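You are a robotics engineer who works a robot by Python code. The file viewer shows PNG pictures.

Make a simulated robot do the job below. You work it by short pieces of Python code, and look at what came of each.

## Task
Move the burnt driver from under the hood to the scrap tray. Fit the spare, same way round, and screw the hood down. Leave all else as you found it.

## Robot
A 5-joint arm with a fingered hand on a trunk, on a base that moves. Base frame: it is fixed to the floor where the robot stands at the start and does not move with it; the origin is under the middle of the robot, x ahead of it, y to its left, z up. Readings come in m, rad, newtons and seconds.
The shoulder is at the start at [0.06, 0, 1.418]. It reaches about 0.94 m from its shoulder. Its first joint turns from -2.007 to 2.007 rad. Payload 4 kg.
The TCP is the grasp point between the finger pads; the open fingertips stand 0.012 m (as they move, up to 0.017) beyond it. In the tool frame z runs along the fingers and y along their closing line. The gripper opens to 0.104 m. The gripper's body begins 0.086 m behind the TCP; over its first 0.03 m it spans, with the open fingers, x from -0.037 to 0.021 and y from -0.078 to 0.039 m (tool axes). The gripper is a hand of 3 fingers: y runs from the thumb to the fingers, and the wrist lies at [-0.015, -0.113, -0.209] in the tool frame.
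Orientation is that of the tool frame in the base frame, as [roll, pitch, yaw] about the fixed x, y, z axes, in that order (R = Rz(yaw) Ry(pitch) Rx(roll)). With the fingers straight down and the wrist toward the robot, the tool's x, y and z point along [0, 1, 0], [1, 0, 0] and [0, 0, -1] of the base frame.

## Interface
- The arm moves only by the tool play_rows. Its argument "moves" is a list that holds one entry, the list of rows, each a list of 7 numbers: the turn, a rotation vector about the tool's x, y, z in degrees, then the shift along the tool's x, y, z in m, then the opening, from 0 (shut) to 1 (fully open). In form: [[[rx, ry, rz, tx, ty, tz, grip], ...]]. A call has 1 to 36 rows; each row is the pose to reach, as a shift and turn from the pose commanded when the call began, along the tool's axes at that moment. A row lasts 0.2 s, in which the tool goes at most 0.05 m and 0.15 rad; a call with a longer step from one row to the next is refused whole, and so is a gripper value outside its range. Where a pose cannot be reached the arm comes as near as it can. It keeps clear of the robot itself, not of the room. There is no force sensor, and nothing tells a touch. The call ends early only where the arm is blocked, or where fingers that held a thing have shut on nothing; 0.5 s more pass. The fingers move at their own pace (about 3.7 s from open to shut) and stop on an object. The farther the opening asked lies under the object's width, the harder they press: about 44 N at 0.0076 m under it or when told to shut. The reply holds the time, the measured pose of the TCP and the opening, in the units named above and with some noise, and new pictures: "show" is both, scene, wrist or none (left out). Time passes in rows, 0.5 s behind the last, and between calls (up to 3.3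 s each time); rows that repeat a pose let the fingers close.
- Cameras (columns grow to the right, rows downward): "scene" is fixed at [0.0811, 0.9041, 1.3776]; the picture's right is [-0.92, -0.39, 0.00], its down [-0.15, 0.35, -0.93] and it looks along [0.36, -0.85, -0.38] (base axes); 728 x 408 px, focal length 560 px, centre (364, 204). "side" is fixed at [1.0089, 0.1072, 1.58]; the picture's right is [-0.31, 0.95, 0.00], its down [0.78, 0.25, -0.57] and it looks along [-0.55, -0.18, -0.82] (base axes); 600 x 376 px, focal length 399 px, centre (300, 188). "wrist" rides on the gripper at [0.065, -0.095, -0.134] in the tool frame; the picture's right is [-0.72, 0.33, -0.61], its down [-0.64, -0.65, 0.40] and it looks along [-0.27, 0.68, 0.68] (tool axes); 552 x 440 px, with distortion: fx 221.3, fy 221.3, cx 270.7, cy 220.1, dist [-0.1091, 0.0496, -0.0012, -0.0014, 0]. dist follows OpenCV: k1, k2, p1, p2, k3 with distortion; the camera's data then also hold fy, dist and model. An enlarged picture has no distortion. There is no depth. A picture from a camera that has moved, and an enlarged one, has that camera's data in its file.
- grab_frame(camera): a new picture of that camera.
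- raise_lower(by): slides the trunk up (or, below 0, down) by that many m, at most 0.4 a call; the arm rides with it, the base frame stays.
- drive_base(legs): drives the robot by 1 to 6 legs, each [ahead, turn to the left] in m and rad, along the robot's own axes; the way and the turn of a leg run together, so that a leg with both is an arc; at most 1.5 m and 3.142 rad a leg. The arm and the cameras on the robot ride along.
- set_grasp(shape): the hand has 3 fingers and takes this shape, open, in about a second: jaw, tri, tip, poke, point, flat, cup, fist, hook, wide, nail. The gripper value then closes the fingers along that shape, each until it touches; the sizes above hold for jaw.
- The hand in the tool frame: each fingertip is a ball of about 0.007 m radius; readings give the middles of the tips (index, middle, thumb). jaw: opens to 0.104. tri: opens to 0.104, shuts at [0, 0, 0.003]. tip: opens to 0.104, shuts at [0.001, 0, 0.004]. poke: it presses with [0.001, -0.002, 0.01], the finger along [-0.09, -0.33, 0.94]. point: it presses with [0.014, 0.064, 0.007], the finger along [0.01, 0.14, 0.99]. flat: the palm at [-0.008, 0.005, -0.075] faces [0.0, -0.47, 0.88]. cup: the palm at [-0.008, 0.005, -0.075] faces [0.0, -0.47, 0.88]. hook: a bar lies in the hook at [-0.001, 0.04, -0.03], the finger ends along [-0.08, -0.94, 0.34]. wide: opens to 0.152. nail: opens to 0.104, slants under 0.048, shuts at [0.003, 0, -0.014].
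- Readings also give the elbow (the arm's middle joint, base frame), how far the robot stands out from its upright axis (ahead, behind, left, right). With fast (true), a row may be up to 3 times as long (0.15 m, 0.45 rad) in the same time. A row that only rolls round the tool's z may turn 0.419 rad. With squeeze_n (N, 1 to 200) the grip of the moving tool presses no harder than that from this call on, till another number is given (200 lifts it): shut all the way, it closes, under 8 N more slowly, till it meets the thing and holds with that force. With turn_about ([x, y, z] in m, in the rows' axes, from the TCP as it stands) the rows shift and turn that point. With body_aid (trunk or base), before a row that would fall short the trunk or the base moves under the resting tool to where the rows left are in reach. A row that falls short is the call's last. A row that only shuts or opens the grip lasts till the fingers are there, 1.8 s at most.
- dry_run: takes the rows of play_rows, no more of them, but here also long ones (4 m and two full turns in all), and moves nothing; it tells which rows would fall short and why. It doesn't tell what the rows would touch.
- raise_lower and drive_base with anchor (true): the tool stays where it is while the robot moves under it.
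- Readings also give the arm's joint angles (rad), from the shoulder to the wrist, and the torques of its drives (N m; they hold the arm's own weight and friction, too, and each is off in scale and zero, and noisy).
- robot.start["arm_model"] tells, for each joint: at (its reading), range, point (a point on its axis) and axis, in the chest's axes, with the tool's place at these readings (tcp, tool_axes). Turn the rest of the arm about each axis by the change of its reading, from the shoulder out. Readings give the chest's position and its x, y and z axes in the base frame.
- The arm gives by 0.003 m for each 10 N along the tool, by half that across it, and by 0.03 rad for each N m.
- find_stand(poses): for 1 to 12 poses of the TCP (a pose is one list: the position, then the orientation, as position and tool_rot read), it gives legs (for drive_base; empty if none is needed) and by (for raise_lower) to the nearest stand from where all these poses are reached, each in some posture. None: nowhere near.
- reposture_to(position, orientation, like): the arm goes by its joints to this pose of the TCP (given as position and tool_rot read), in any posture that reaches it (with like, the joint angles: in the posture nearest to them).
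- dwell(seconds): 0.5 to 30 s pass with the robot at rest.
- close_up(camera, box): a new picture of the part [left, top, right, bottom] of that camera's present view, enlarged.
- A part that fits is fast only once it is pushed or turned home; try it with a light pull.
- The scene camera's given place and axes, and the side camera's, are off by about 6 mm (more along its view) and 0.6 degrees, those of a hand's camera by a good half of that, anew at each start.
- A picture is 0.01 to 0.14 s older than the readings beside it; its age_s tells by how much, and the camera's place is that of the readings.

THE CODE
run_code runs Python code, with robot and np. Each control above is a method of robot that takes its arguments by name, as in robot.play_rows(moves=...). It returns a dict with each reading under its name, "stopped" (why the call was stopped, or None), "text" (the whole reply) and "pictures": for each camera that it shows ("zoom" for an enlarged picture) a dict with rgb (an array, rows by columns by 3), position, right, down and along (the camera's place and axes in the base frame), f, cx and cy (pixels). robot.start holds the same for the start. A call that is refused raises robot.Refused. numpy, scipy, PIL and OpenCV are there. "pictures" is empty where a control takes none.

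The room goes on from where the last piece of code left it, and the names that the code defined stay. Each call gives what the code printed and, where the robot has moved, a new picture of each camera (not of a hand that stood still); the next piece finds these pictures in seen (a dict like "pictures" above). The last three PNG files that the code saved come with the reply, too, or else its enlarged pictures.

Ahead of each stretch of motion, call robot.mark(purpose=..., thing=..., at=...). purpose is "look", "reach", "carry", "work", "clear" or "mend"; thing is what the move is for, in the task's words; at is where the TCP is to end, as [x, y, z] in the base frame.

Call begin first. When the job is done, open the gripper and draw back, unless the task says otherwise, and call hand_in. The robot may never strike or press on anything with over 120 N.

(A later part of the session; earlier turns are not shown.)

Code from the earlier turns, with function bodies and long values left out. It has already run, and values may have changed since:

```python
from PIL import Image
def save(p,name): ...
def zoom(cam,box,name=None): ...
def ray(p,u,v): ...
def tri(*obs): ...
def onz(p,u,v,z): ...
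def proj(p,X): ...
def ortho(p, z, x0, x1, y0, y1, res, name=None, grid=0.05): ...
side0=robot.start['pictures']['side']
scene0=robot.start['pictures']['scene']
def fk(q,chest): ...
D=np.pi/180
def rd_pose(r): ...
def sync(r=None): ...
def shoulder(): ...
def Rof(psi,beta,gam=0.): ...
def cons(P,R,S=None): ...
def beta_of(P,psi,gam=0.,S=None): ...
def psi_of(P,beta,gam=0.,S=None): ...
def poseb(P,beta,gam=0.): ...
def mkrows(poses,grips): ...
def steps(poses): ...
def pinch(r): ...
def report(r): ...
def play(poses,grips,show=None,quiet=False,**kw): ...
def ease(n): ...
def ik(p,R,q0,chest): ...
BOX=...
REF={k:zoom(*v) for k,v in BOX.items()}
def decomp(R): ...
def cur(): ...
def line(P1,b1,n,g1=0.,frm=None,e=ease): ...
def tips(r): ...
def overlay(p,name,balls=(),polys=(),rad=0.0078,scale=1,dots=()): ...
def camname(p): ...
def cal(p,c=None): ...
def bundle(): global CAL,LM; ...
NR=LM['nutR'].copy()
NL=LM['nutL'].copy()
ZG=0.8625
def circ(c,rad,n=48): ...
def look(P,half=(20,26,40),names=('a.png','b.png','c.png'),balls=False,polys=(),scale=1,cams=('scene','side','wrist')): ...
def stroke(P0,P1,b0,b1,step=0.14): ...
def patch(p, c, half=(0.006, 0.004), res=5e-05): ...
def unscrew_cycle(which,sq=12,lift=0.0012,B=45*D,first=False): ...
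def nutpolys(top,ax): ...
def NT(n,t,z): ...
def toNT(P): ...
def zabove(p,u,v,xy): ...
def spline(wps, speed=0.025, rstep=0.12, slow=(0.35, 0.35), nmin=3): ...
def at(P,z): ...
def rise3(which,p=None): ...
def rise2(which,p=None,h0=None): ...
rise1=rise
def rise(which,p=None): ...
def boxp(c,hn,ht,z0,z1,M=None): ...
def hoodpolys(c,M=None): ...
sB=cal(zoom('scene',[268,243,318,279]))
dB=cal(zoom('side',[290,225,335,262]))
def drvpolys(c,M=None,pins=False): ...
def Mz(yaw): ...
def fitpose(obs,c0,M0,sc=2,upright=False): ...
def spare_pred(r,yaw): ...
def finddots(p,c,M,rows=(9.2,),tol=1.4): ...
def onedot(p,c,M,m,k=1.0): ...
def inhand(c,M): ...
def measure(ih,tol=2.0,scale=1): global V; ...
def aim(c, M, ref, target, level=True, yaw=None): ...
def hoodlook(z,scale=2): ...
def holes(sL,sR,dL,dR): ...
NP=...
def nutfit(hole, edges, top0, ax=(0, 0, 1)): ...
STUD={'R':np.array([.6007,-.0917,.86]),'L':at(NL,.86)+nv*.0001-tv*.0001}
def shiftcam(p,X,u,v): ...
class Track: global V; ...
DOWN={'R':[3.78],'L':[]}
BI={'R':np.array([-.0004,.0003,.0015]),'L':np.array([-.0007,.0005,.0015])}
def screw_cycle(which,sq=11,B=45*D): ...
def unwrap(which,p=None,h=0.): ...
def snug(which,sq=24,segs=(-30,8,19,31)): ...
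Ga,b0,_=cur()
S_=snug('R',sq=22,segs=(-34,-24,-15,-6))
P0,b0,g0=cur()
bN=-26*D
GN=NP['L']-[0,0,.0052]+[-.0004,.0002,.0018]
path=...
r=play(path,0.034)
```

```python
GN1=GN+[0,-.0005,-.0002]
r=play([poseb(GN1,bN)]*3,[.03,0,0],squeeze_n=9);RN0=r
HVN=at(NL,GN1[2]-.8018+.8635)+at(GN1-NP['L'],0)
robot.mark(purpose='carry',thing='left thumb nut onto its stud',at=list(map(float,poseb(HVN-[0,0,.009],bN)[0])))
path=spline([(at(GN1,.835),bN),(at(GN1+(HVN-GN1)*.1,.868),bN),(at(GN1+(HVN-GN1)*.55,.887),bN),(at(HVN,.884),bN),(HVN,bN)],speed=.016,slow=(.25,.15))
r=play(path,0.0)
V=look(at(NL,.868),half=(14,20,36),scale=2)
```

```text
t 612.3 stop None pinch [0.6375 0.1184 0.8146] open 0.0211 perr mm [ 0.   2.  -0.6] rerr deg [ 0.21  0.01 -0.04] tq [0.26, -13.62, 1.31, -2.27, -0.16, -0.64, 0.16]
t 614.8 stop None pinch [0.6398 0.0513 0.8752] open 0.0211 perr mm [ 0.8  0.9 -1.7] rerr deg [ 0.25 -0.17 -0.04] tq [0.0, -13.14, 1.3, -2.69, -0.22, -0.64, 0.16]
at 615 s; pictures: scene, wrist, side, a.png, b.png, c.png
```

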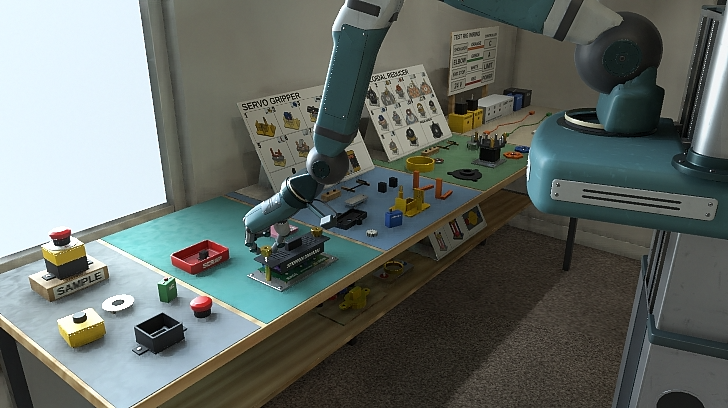

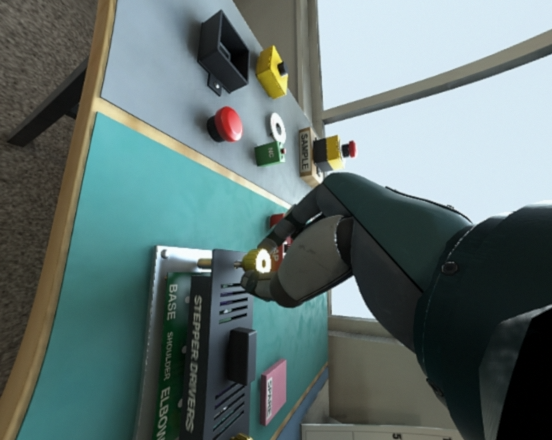

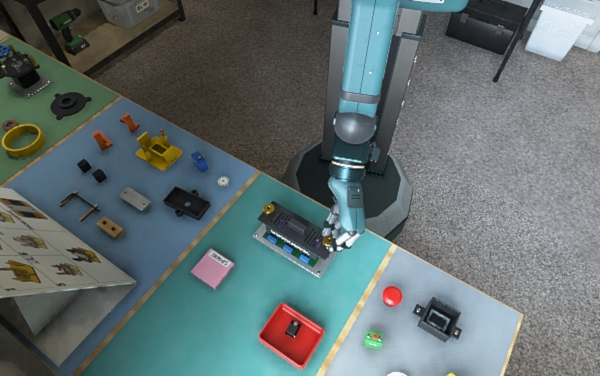

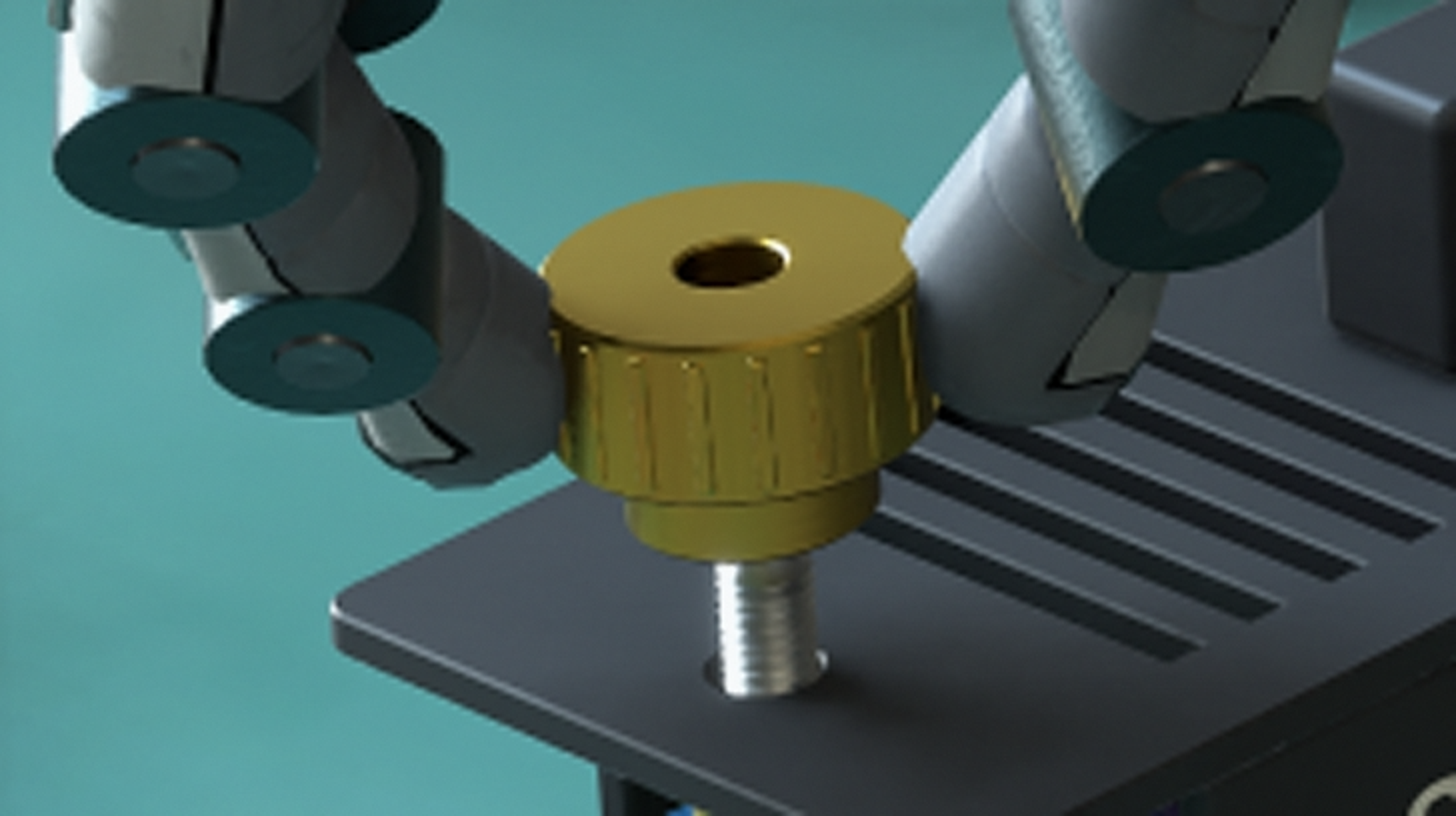

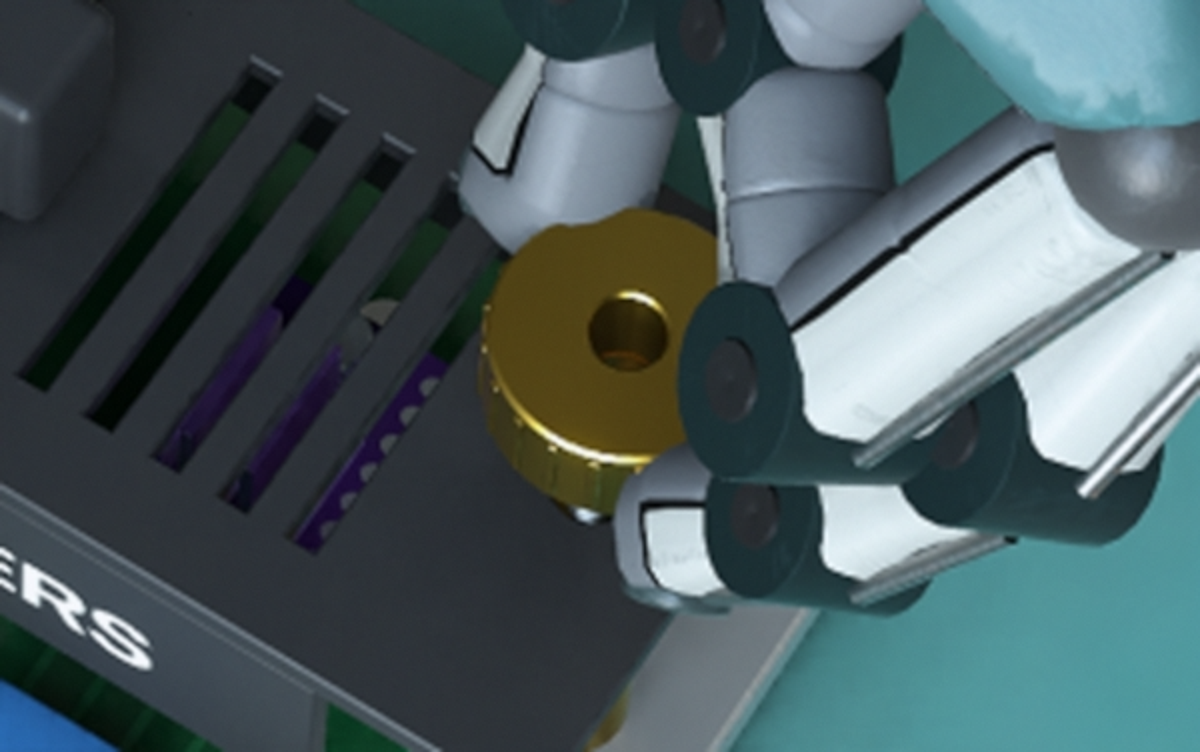

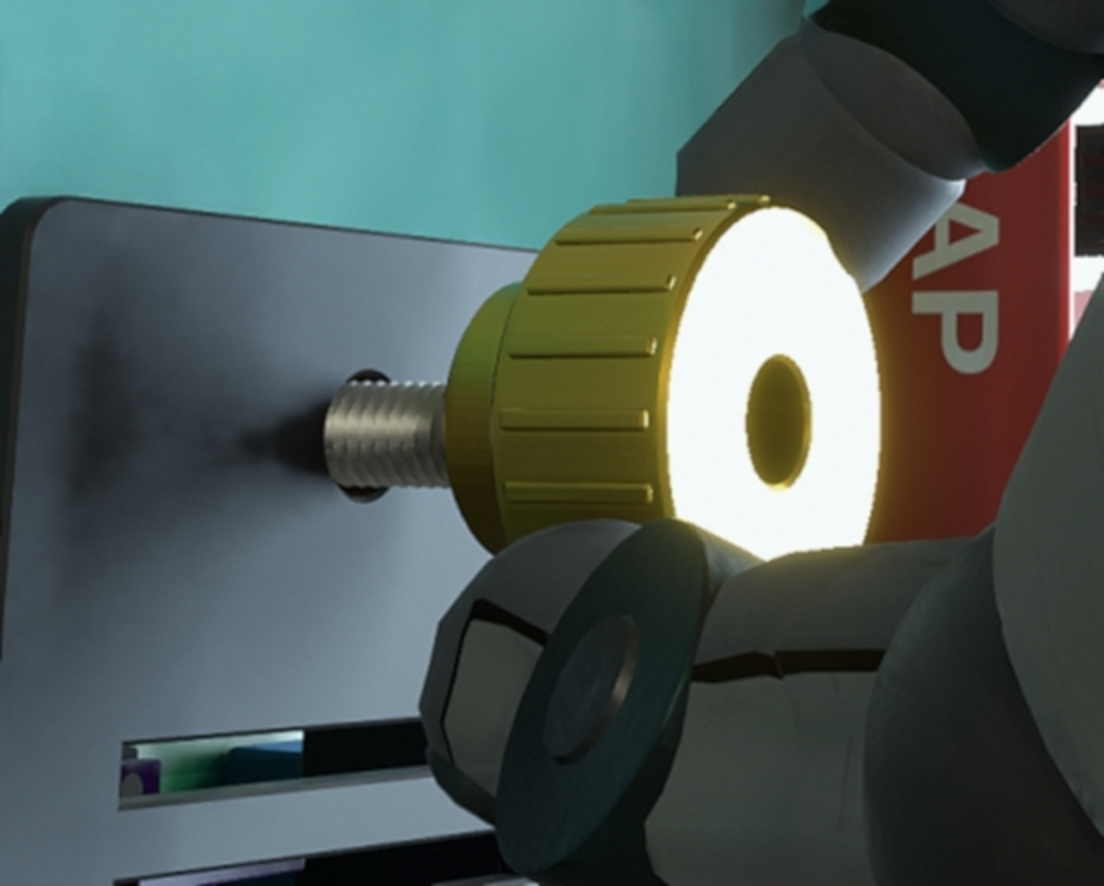

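```python
s_,d_,w_=V['scene'],V['side'],V['wrist']
STUD['L']=at(tri((sB,143/2,311/2),(dB,920/2,391/2))[0],.86)*.5+.5*STUD['L']
top,ax=nutfit([(s_,731,263),(d_,628,331)],[(s_,755,181,0,.0117),(s_,735,562,-.017,.0078),(s_,626,518,-.017,.0078),(s_,881,495,-.017,.0078),(d_,486,330,0,.012),(d_,640,209,0,.0118)],at(NL,.88))
bot=top-ax*.017;print('top',top,'axis',ax,'bottom - tip',np.round((bot-STUD['L'])*1e3,2))
TK=Track(at(NL,.868),top-ax*.005);bot0=bot.copy()
P,b,g=cur();d=STUD['L']+[0,0,.0015]-bot;d[:2]*=.85
r=play(line(P+d,b,3,g),0.0)
bot=bot0+TK();print('bottom - tip',np.round((bot-STUD['L'])*1e3,2))
if np.linalg.norm((bot-STUD['L'])[:2])<.001:
    P,b,g=cur();P=P+at(STUD['L']-bot,0)*.7
    r=play([poseb(P-[0,0,z],b,g) for z in (.0005,.0017,.003,.004)],0.0)
    bot=bot0+TK();print('bottom - tip',np.round((bot-STUD['L'])*1e3,2))
    if bot[2]-.86<-.0015:
        dzz=bot[2]-.855+.0014;P=cur()[0]
        r=play([poseb(P-[0,0,dzz*u],b,g) for u in (.35,.7,1)],0.0)
        bot=bot0+TK();print('bottom - tip',np.round((bot-STUD['L'])*1e3,2),rise1('L'))
```

```text
res [-0.14 -0.01 -0.05 -0.    0.07  0.2  -0.03 -0.11  0.09  0.23  0.03  0.01]
top [0.6403 0.0519 0.8799] axis [0.0304 0.0061 0.9995] bottom - tip [0.15 0.86 2.94]
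t 615.7 stop None pinch [0.6392 0.0499 0.8742] open 0.0211 perr mm [ 0.4  0.3 -1.3] rerr deg [ 0.3  -0.14 -0.22] tq [0.2, -13.01, 1.01, -2.15, -0.2, -0.67, 0.18]
scene 0.99 side 0.99 e 0.12
bottom - tip [-0.23  0.1   1.33]
t 616.8 stop None pinch [0.6388 0.051  0.8706] open 0.0211 perr mm [-0.1  1.4 -0.9] rerr deg [ 0.3  -0.14 -0.2 ] tq [0.32, -13.54, 1.16, -1.88, -0.2, -0.6, 0.17]
scene 0.98 side 0.98 e 0.02
bottom - tip [-0.48 -0.08 -1.69]
t 617.5 stop None pinch [0.6386 0.0517 0.8669] open 0.0199 perr mm [-0.   2.6  0.3] rerr deg [ 0.3  -0.14 -0.19] tq [0.11, -11.69, 0.82, -2.15, -0.17, -0.4, 0.24]
scene 0.97 side 0.93 e 0.0
bottom - tip [-0.37  0.15 -4.97] (4.0, 0.0, 0.98)
at 618 s; pictures: scene, wrist, side, a.png, b.png, c.png
```

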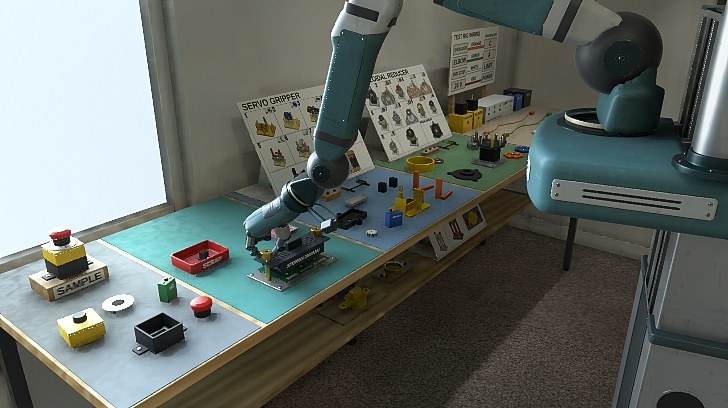

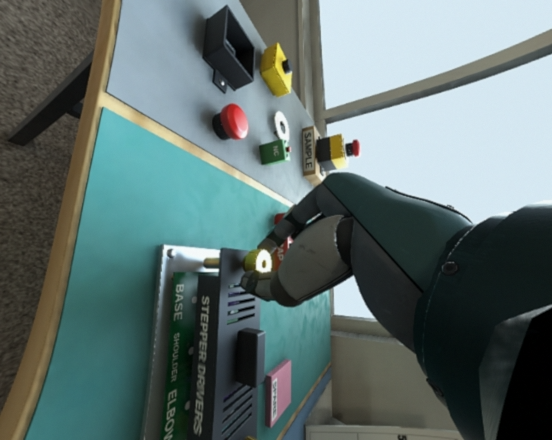

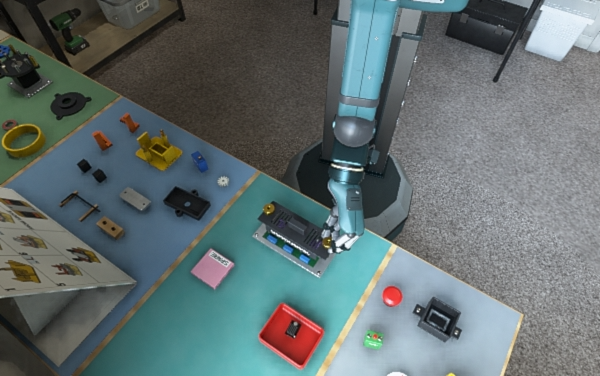

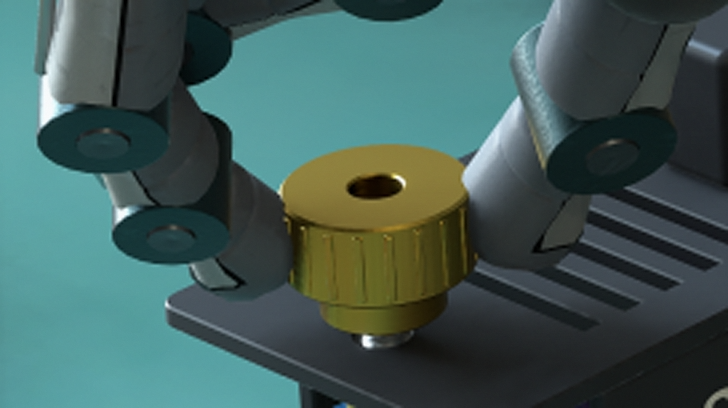

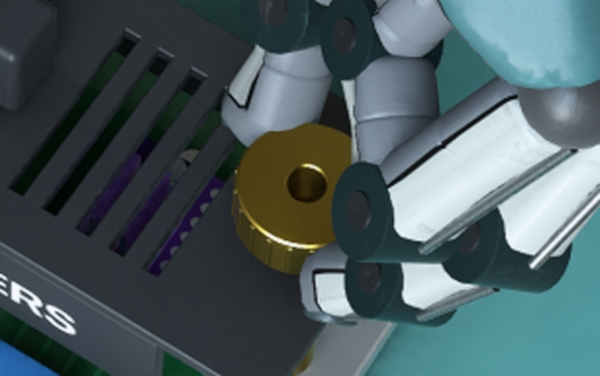

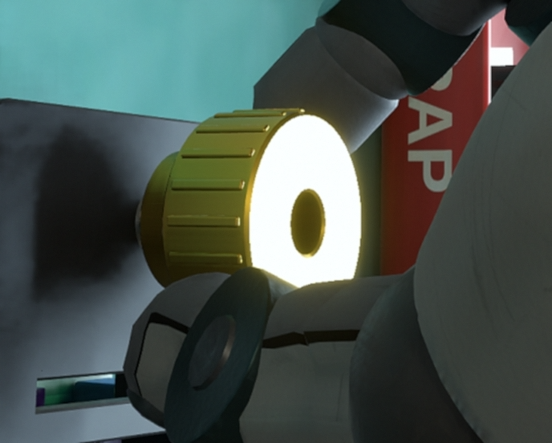

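```python
P,b,g=cur()
robot.mark(purpose='work',thing='left thumb nut: screw the hood down',at=list(map(float,poseb(at(NL,ZG),45*D)[0])))
Pe=at(NL,P[2]-.0001)+[-.0007,-.0003,0]
r=play(stroke(P,Pe,b,45*D,.13),0.0,squeeze_n=7)
a,b_=rise1('L'),rise3('L');print(a,b_)
BI['L']=np.array([-.0008,.0002,.0014])
if a[2]>.85 and 3.6<a[0]<3.9:
    DOWN['L']=[a[0]]
    for i in range(16):
        dz,c=screw_cycle('L')
        if not(.08<dz<.45) or c<.85 or DOWN['L'][-1]<.26:break
V=look(at(NL,.864),polys=nutpolys(NL,[0,0,1])[:2])
```

```text
t 621.1 stop None pinch [0.6397 0.051  0.8661] open 0.0201 perr mm [ 0.6  0.9 -0.1] rerr deg [-0.02 -0.07  0.14] tq [0.9, -11.25, 1.29, 0.64, -0.18, -0.16, -0.04]
(3.8, 0.0, 0.98) (3.8, 0.1, 0.83)
t 631.0 stop None pinch [0.6413 0.0521 0.8657] open 0.0159 perr mm [ 2.   2.2 -1.2] rerr deg [ 0.06 -0.25  0.3 ] tq [-0.43, -11.81, 1.35, -1.05, -0.27, -0.64, 0.17]
L 2 3.54 (3.55, -0.05, 0.94) (3.5, 0.1, 0.82)
t 640.3 stop None pinch [0.64   0.0513 0.866 ] open 0.0173 perr mm [ 1.9  0.9 -1.1] rerr deg [ 0.24 -0.13  0.12] tq [-0.51, -11.58, 1.45, -0.12, -0.2, -0.56, 0.14]
L 3 3.3 (3.3, -0.05, 0.94) (3.3, 0.05, 0.8)
t 649.7 stop None pinch [0.6421 0.0543 0.8664] open 0.0181 perr mm [ 2.9  2.9 -0.5] rerr deg [ 0.31 -0.31  0.18] tq [0.3, -10.55, 1.23, 1.9, -0.22, 0.15, -0.11]
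L 4 3.08 (3.1, -0.05, 0.73) (3.05, 0.05, 0.82)
at 650 s; pictures: scene, wrist, side, a.png, b.png, c.png
```

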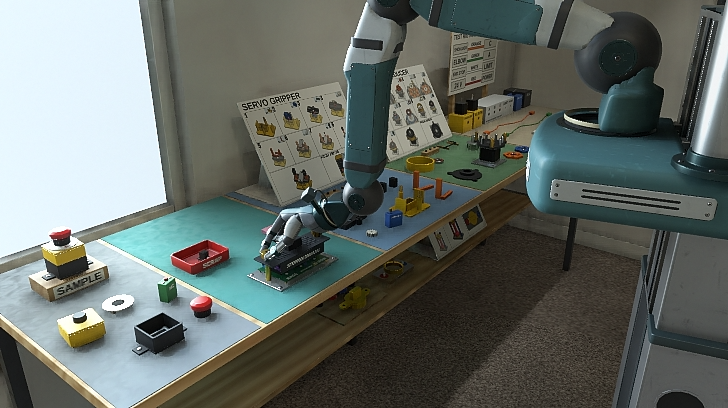

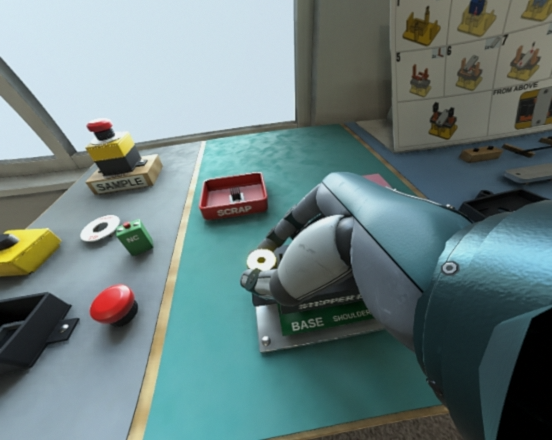

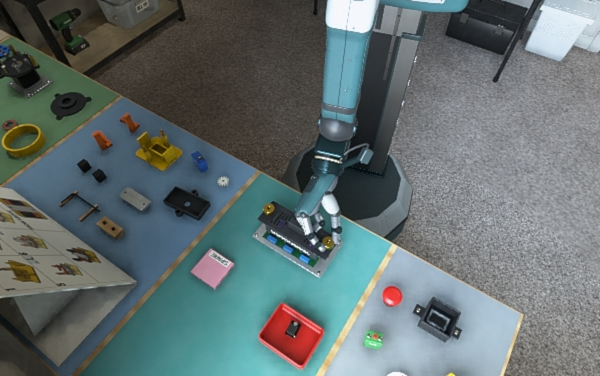

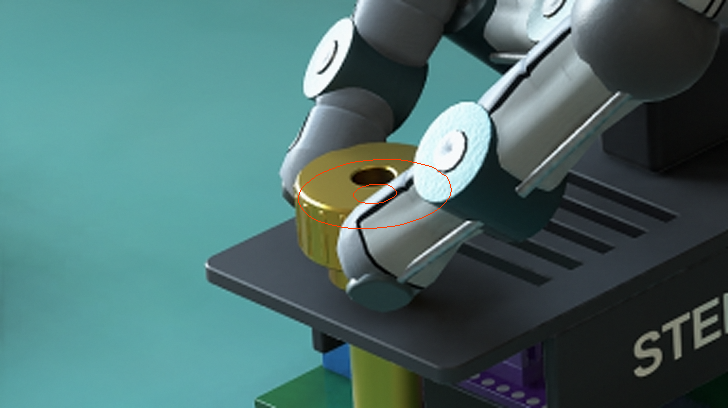

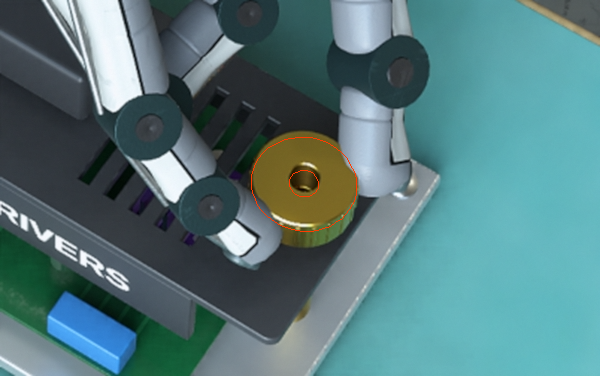

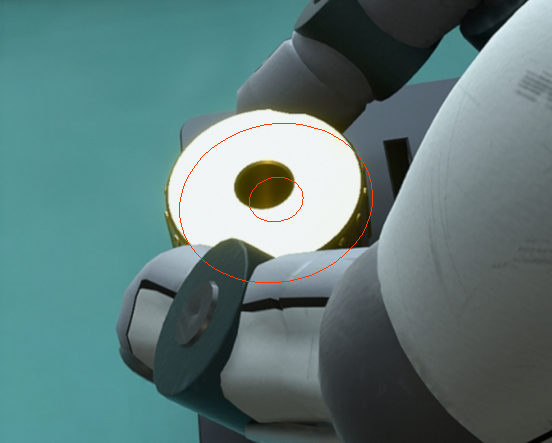

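```python
BI['L']=np.array([-.001,-.0004,.0012])
for i in range(13):
    dz,c=screw_cycle('L',sq=10)
    if not(.08<dz<.45) or c<.72 or DOWN['L'][-1]<.24:break
V=look(at(NL,.864),polys=nutpolys(NL,[0,0,1])[:2])
```

```text
t 658.6 stop None pinch [0.6412 0.0538 0.866 ] open 0.0219 perr mm [ 2.5  3.4 -1. ] rerr deg [ 0.31 -0.14  0.09] tq [0.29, -11.21, 1.08, 1.18, -0.15, -0.31, -0.08]
L 5 2.9 (2.9, -0.1, 0.69) (2.9, 0.0, 0.82)
t 668.0 stop None pinch [0.6393 0.052  0.8644] open 0.0192 perr mm [ 2.4  1.2 -2.2] rerr deg [ 0.18 -0.02  0.02] tq [-0.15, -11.28, 0.9, 0.29, -0.17, -0.35, 0.1]
L 6 2.63 (2.65, -0.05, 0.91) (2.6, 0.05, 0.82)
t 677.2 stop None pinch [0.6425 0.0532 0.8642] open 0.0186 perr mm [ 4.1  2.7 -1.5] rerr deg [ 0.32 -0.04  0.08] tq [0.88, -11.36, 1.37, 0.36, -0.19, -0.32, 0.0]
L 7 2.4 (2.45, -0.05, 0.75) (2.35, 0.0, 0.8)
t 686.5 stop None pinch [0.6409 0.0528 0.8658] open 0.0183 perr mm [ 3.3  2.1 -0.1] rerr deg [ 0.31 -0.31 -0.01] tq [1.45, -11.51, 1.17, 0.4, -0.2, -0.06, 0.0]
L 8 2.2 (2.25, -0.1, 0.73) (2.15, 0.0, 0.8)
t 695.9 stop None pinch [0.6414 0.0516 0.8656] open 0.0166 perr mm [ 1.4  2.  -0.3] rerr deg [ 0.07 -0.15  0.19] tq [0.38, -11.14, 1.33, 0.1, -0.17, -0.19, -0.04]
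L 9 1.95 (2.0, -0.1, 0.87) (1.9, 0.0, 0.88)
t 705.5 stop None pinch [0.6403 0.0527 0.8647] open 0.0199 perr mm [ 0.9  3.  -1. ] rerr deg [ 0.04 -0.34  0.14] tq [0.31, -11.54, 1.05, -0.08, -0.18, -0.57, 0.18]
L 10 1.73 (1.75, -0.05, 0.85) (1.7, 0.05, 0.91)
t 714.8 stop None pinch [0.6419 0.0555 0.8658] open 0.0164 perr mm [ 3.4  4.5 -0.1] rerr deg [ 0.18 -0.19 -0.01] tq [0.48, -11.23, 1.17, 0.66, -0.16, -0.25, 0.07]
L 11 1.52 (1.55, -0.1, 0.74) (1.5, 0.05, 0.93)
t 724.2 stop None pinch [0.6422 0.0538 0.8647] open 0.0146 perr mm [ 3.3  3.6 -0.4] rerr deg [ 0.35 -0.18  0.07] tq [1.34, -10.97, 1.13, 1.06, -0.17, -0.24, 0.04]
L 12 1.23 (1.25, -0.05, 0.8) (1.2, 0.05, 0.93)
t 732.9 stop None pinch [0.6415 0.0533 0.8638] open 0.0164 perr mm [ 2.   3.2 -1. ] rerr deg [ 0.21 -0.33 -0.08] tq [-0.38, -10.8, 1.1, 0.87, -0.19, -0.22, 0.09]
L 13 1.05 (1.1, -0.1, 0.89) (1.0, 0.1, 0.92)
t 742.0 stop None pinch [0.6424 0.0532 0.8647] open 0.0214 perr mm [ 2.8  3.6 -0.8] rerr deg [ 0.15 -0.22 -0.01] tq [1.34, -11.3, 1.17, 1.0, -0.19, -0.2, 0.07]
L 14 0.82 (0.9, -0.1, 0.73) (0.75, 0.15, 0.93)
t 750.5 stop None pinch [0.6421 0.0537 0.8636] open 0.0165 perr mm [ 3.2  3.5 -0.6] rerr deg [ 0.15 -0.49  0.21] tq [0.21, -11.47, 1.5, 0.4, -0.18, -0.3, 0.0]
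L 15 0.57 (0.6, -0.05, 0.75) (0.55, 0.0, 0.95)
t 760.1 stop None pinch [0.6426 0.0544 0.8644] open 0.0193 perr mm [ 3.8  3.8 -0.6] rerr deg [ 0.34 -0.27  0.15] tq [0.34, -11.06, 1.37, 1.66, -0.21, 0.08, -0.08]
L 16 0.35 (0.4, -0.15, 0.71) (0.3, 0.0, 0.97)
t 769.4 stop None pinch [0.6397 0.0527 0.8642] open 0.016 perr mm [1.2 2.3 0.2] rerr deg [ 0.18 -0.19 -0.01] tq [-0.61, -12.26, 1.36, -0.2, -0.18, -0.64, 0.2]
L 17 0.1 (0.1, -0.05, 0.8) (0.1, 0.0, 0.97)
at 769 s; pictures: scene, wrist, side, a.png, b.png, c.png
```

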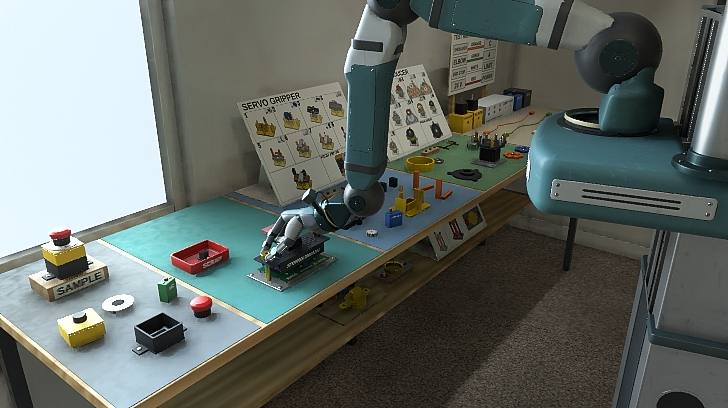

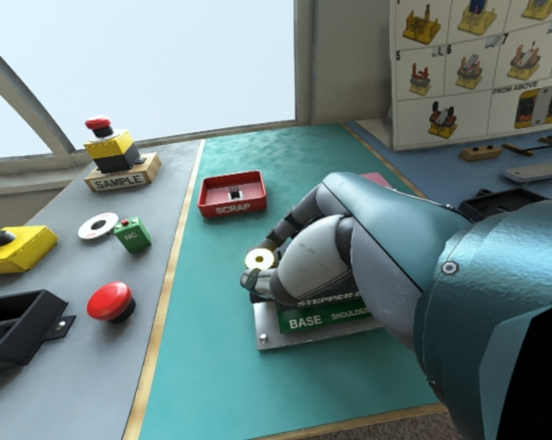

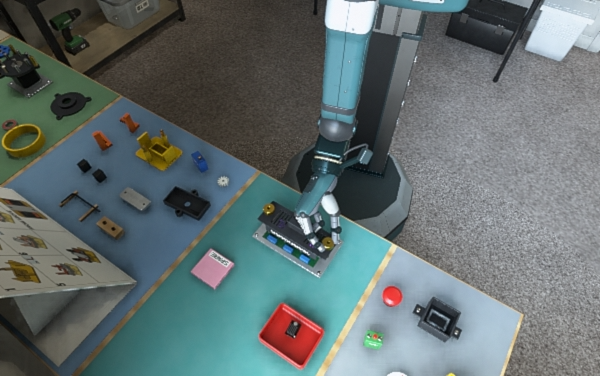

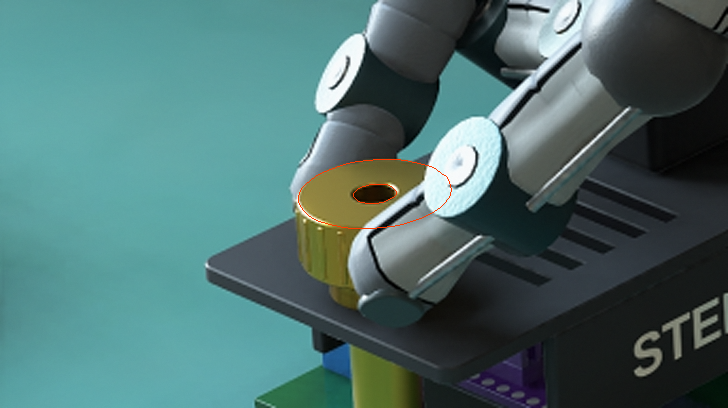

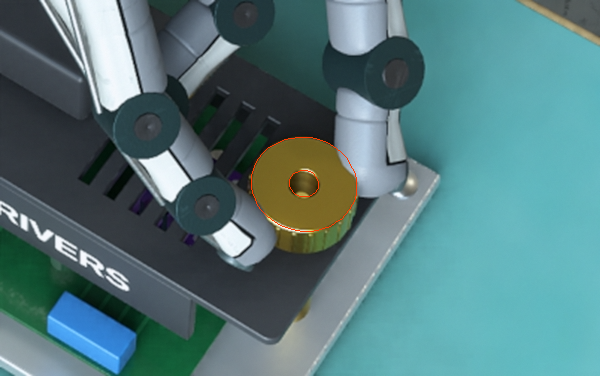

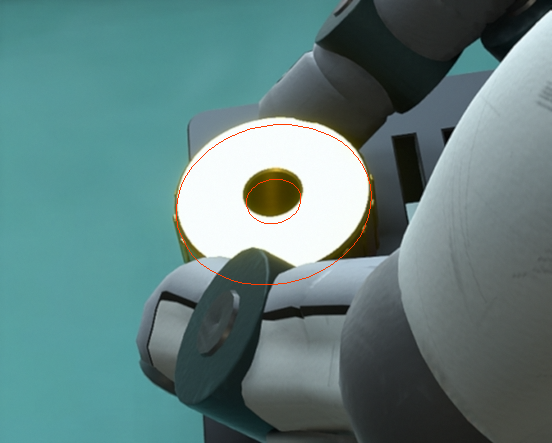

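```python
BI['L']=np.array([-.0005,-.0002,.0014])
screw_cycle('L',sq=20)
BI['L']=np.array([0,0,.0015])
S_=snug('L',sq=22,segs=(-30,-14,-5,5))
V=look(at(NL,.864),polys=nutpolys(NL,[0,0,1])[:2],cams=('scene','wrist'))
Image.fromarray(np.vstack(S_)).save('d.png')
```

```text
t 778.8 stop None pinch [0.6474 0.0609 0.8686] open 0.0117 perr mm [7.6 7.5 0.4] rerr deg [ 0.13 -0.42  0.28] tq [7.76, -9.19, 1.07, 5.32, -0.16, 0.45, -0.3]
L 18 -0.05 (14.2, -2.1, 0.31) (-0.05, -0.05, 0.94)
before 1.1 (-0.0, 0.0, 0.99)
t 784.5 stop None pinch [0.6388 0.0525 0.8618] open 0.0156 perr mm [ 1.   3.  -2.2] rerr deg [ 0.04 -0.2   0.33] tq [1.06, -13.57, 1.27, -3.5, -0.18, -0.65, 0.13]
hand turned -17.2 rib phase -2.9 (-0.1, 0.0, 0.98) [[0.0012, 0.0135, 0.0043], [-0.0097, -0.0023, -0.0582], [-0.0013, -0.0181, 0.0024]]
t 785.9 stop None pinch [0.6397 0.0535 0.8621] open 0.0147 perr mm [ 1.2  3.1 -1.7] rerr deg [ 0.17 -0.18  0.26] tq [0.09, -14.45, 0.94, -3.47, -0.16, -0.8, 0.3]
hand turned -29.4 rib phase 7.5 (-0.15, 0.0, 0.97) [[0.0015, 0.0143, 0.0039], [-0.0097, -0.0023, -0.0582], [-0.0008, -0.017, 0.0028]]
t 787.1 stop None pinch [0.6413 0.0589 0.8624] open 0.0144 perr mm [ 1.1  4.8 -1.7] rerr deg [ 0.27 -0.05  0.32] tq [2.24, -12.71, 1.35, -1.95, -0.22, -0.21, -0.11]
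hand turned -43.7 rib phase -2.2 (-0.15, 0.0, 0.75) [[0.0015, 0.0143, 0.0039], [-0.0097, -0.0023, -0.0582], [0.0066, -0.0138, 0.0028]]
at 787 s; pictures: scene, wrist, side, a.png, c.png, d.png
```

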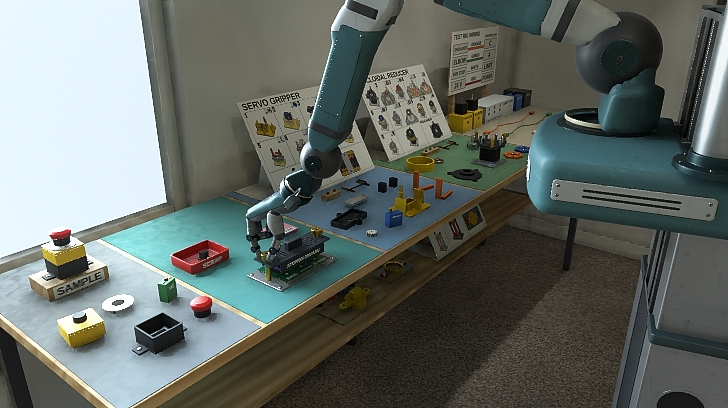

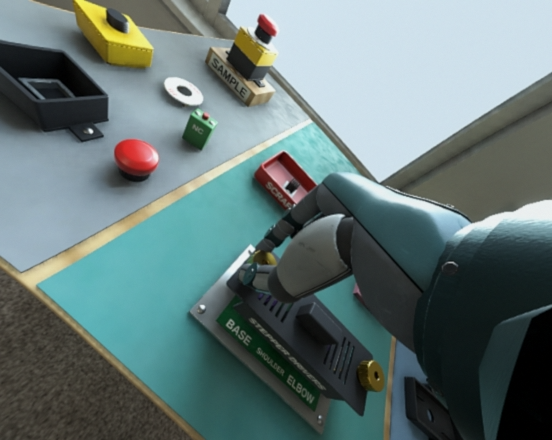

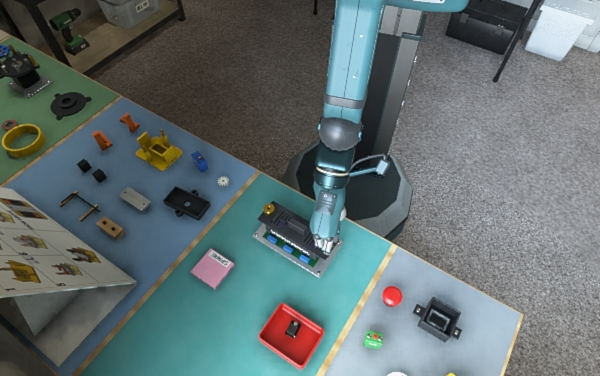

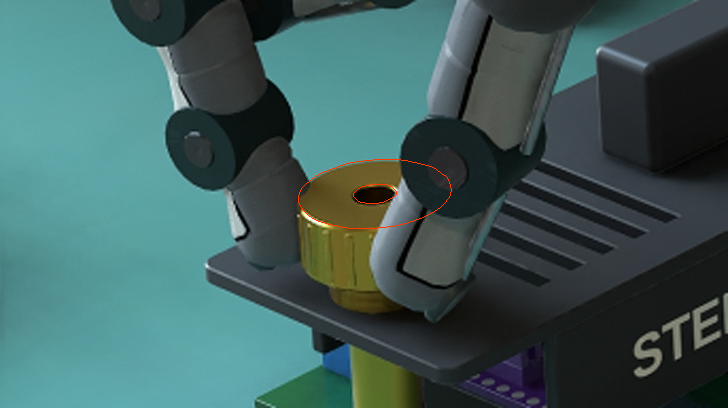

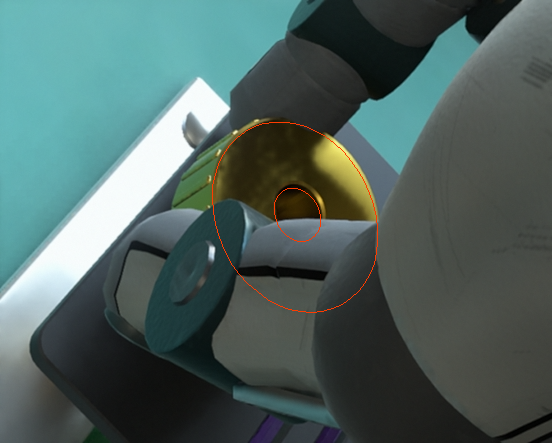

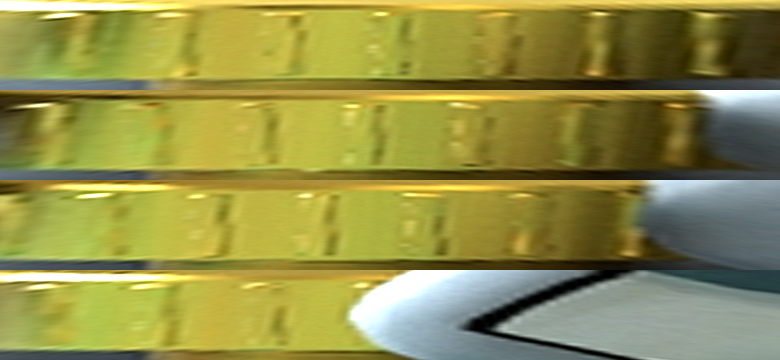

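```python
P0,b0,g0=cur()
robot.mark(purpose='clear',thing='left thumb nut, tight',at=[0.55,0.02,0.99])
r=play([poseb(P0,b0)],0.036)
S_.append(unwrap('L')[0]);print('L',rise1('L'),rise2('L'),rise3('L'),'R',rise1('R'),rise3('R'))
Image.fromarray(np.vstack(S_)).save('d.png')
Image.fromarray(np.hstack([patch(p,NL-[0,0,.009],(.015,.015)) for p in (REF['sL'],zoom(*BOX['sL']))])).save('a.png')
```

```text
t 788.8 stop None pinch [0.639  0.0518 0.8632] open 0.0382 perr mm [-0.2  1.8 -0.6] rerr deg [ 0.14 -0.27 -0.  ] tq [0.0, -13.17, 1.22, -2.86, -0.2, -0.53, 0.2]
L (-0.05, 0.0, 0.97) (-0.05, 0.15, 0.98) (11.0, -2.0, 0.12) R (-0.05, -0.05, 0.99) (-0.05, 0.0, 1.0)
at 789 s; pictures: scene, wrist, side, d.png, a.png
```

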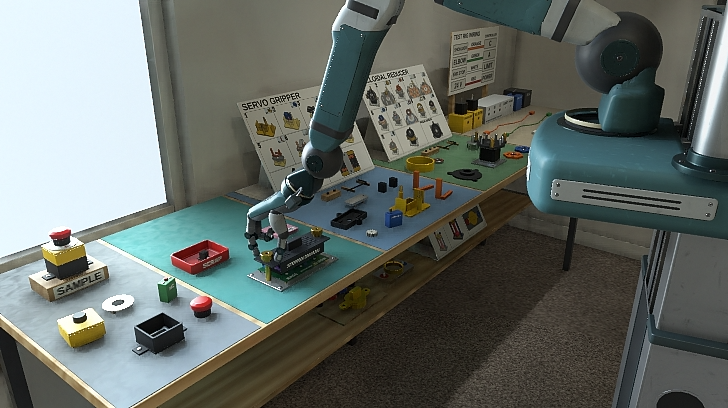

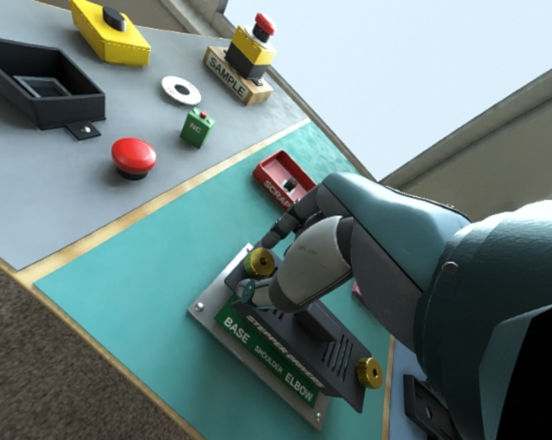

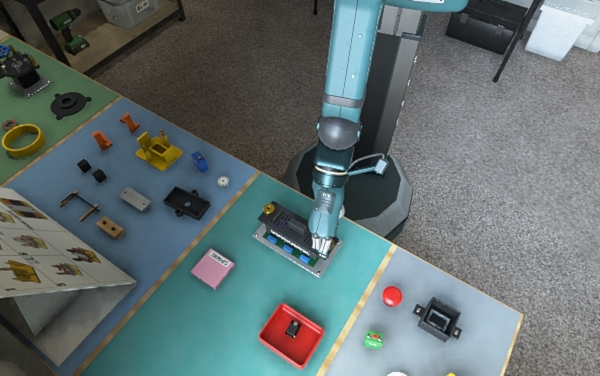

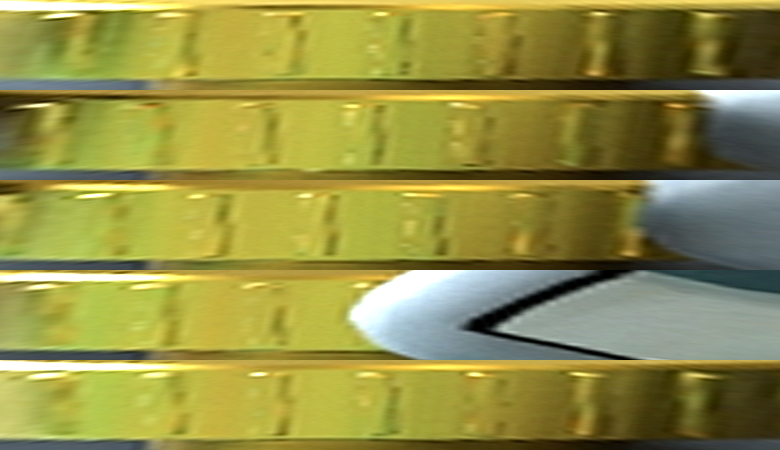

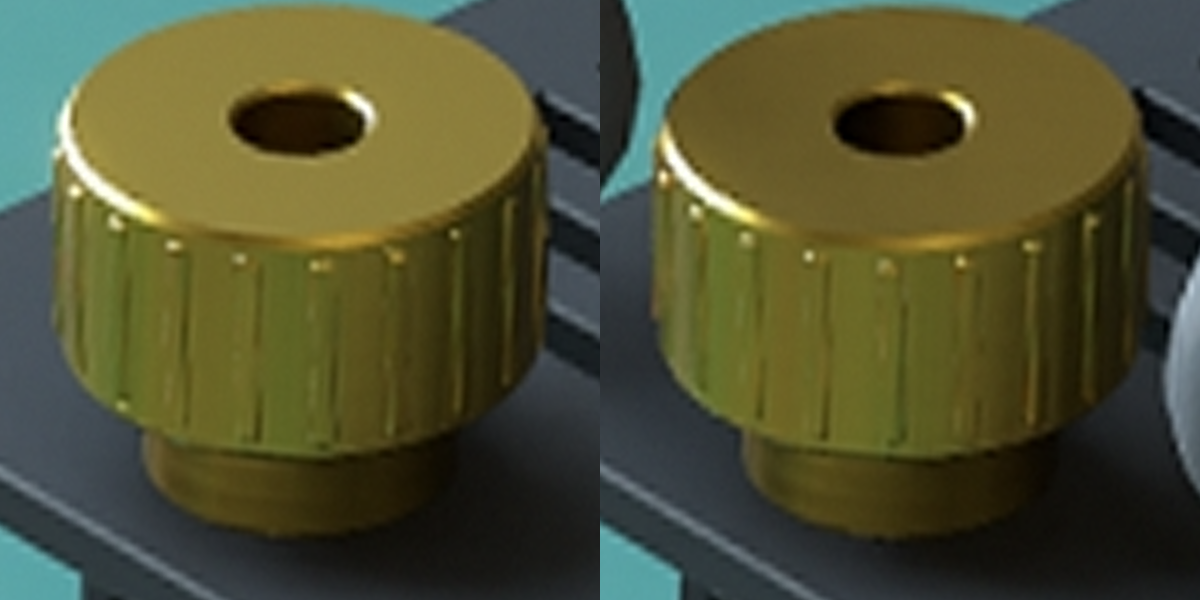

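```python
P0,b0,g0=cur();PE=np.array([0.50,-0.02,1.02])
robot.mark(purpose='clear',thing='hood, screwed down',at=list(map(float,PE)))
path=spline([(at(P0,.895),b0),(at(P0+(PE-P0)*.3,.96),2*D),(PE,0)],speed=.028)
r=play(path,[.036,.038]+list(np.linspace(.045,.104,len(path)-2)))
print(r['opening'])
fs=robot.grab_frame(camera='scene')['pictures']['scene'];fd=robot.grab_frame(camera='side')['pictures']['side']
Image.fromarray(np.vstack([np.hstack([side0['rgb'],fd['rgb']]),np.hstack([REF['dU']['rgb'],zoom(*BOX['dU'])['rgb']])])).save('a.png')
Image.fromarray(np.vstack([np.hstack([scene0['rgb'],fs['rgb']]),np.hstack([REF['sU']['rgb'],zoom(*BOX['sU'])['rgb']])])).save('b.png')
zoom('side',[250,295,335,375],'c.png')
print('L',rise1('L'),rise3('L'),'R',rise1('R'),rise3('R'))
```

```text
t 791.4 stop None pinch [ 0.5015 -0.0184  1.0208] open 0.0982 perr mm [ 1.6  1.8 -1. ] rerr deg [ 0.32 -0.29  0.03] tq [0.38, -8.66, 1.38, -2.88, -0.19, -0.41, 0.16]
0.0982
L (-0.05, 0.0, 1.0) (-0.05, 0.0, 0.99) R (-0.05, -0.05, 0.99) (-0.05, 0.0, 1.0)
at 791 s; pictures: scene, wrist, side, a.png, b.png, c.png
```

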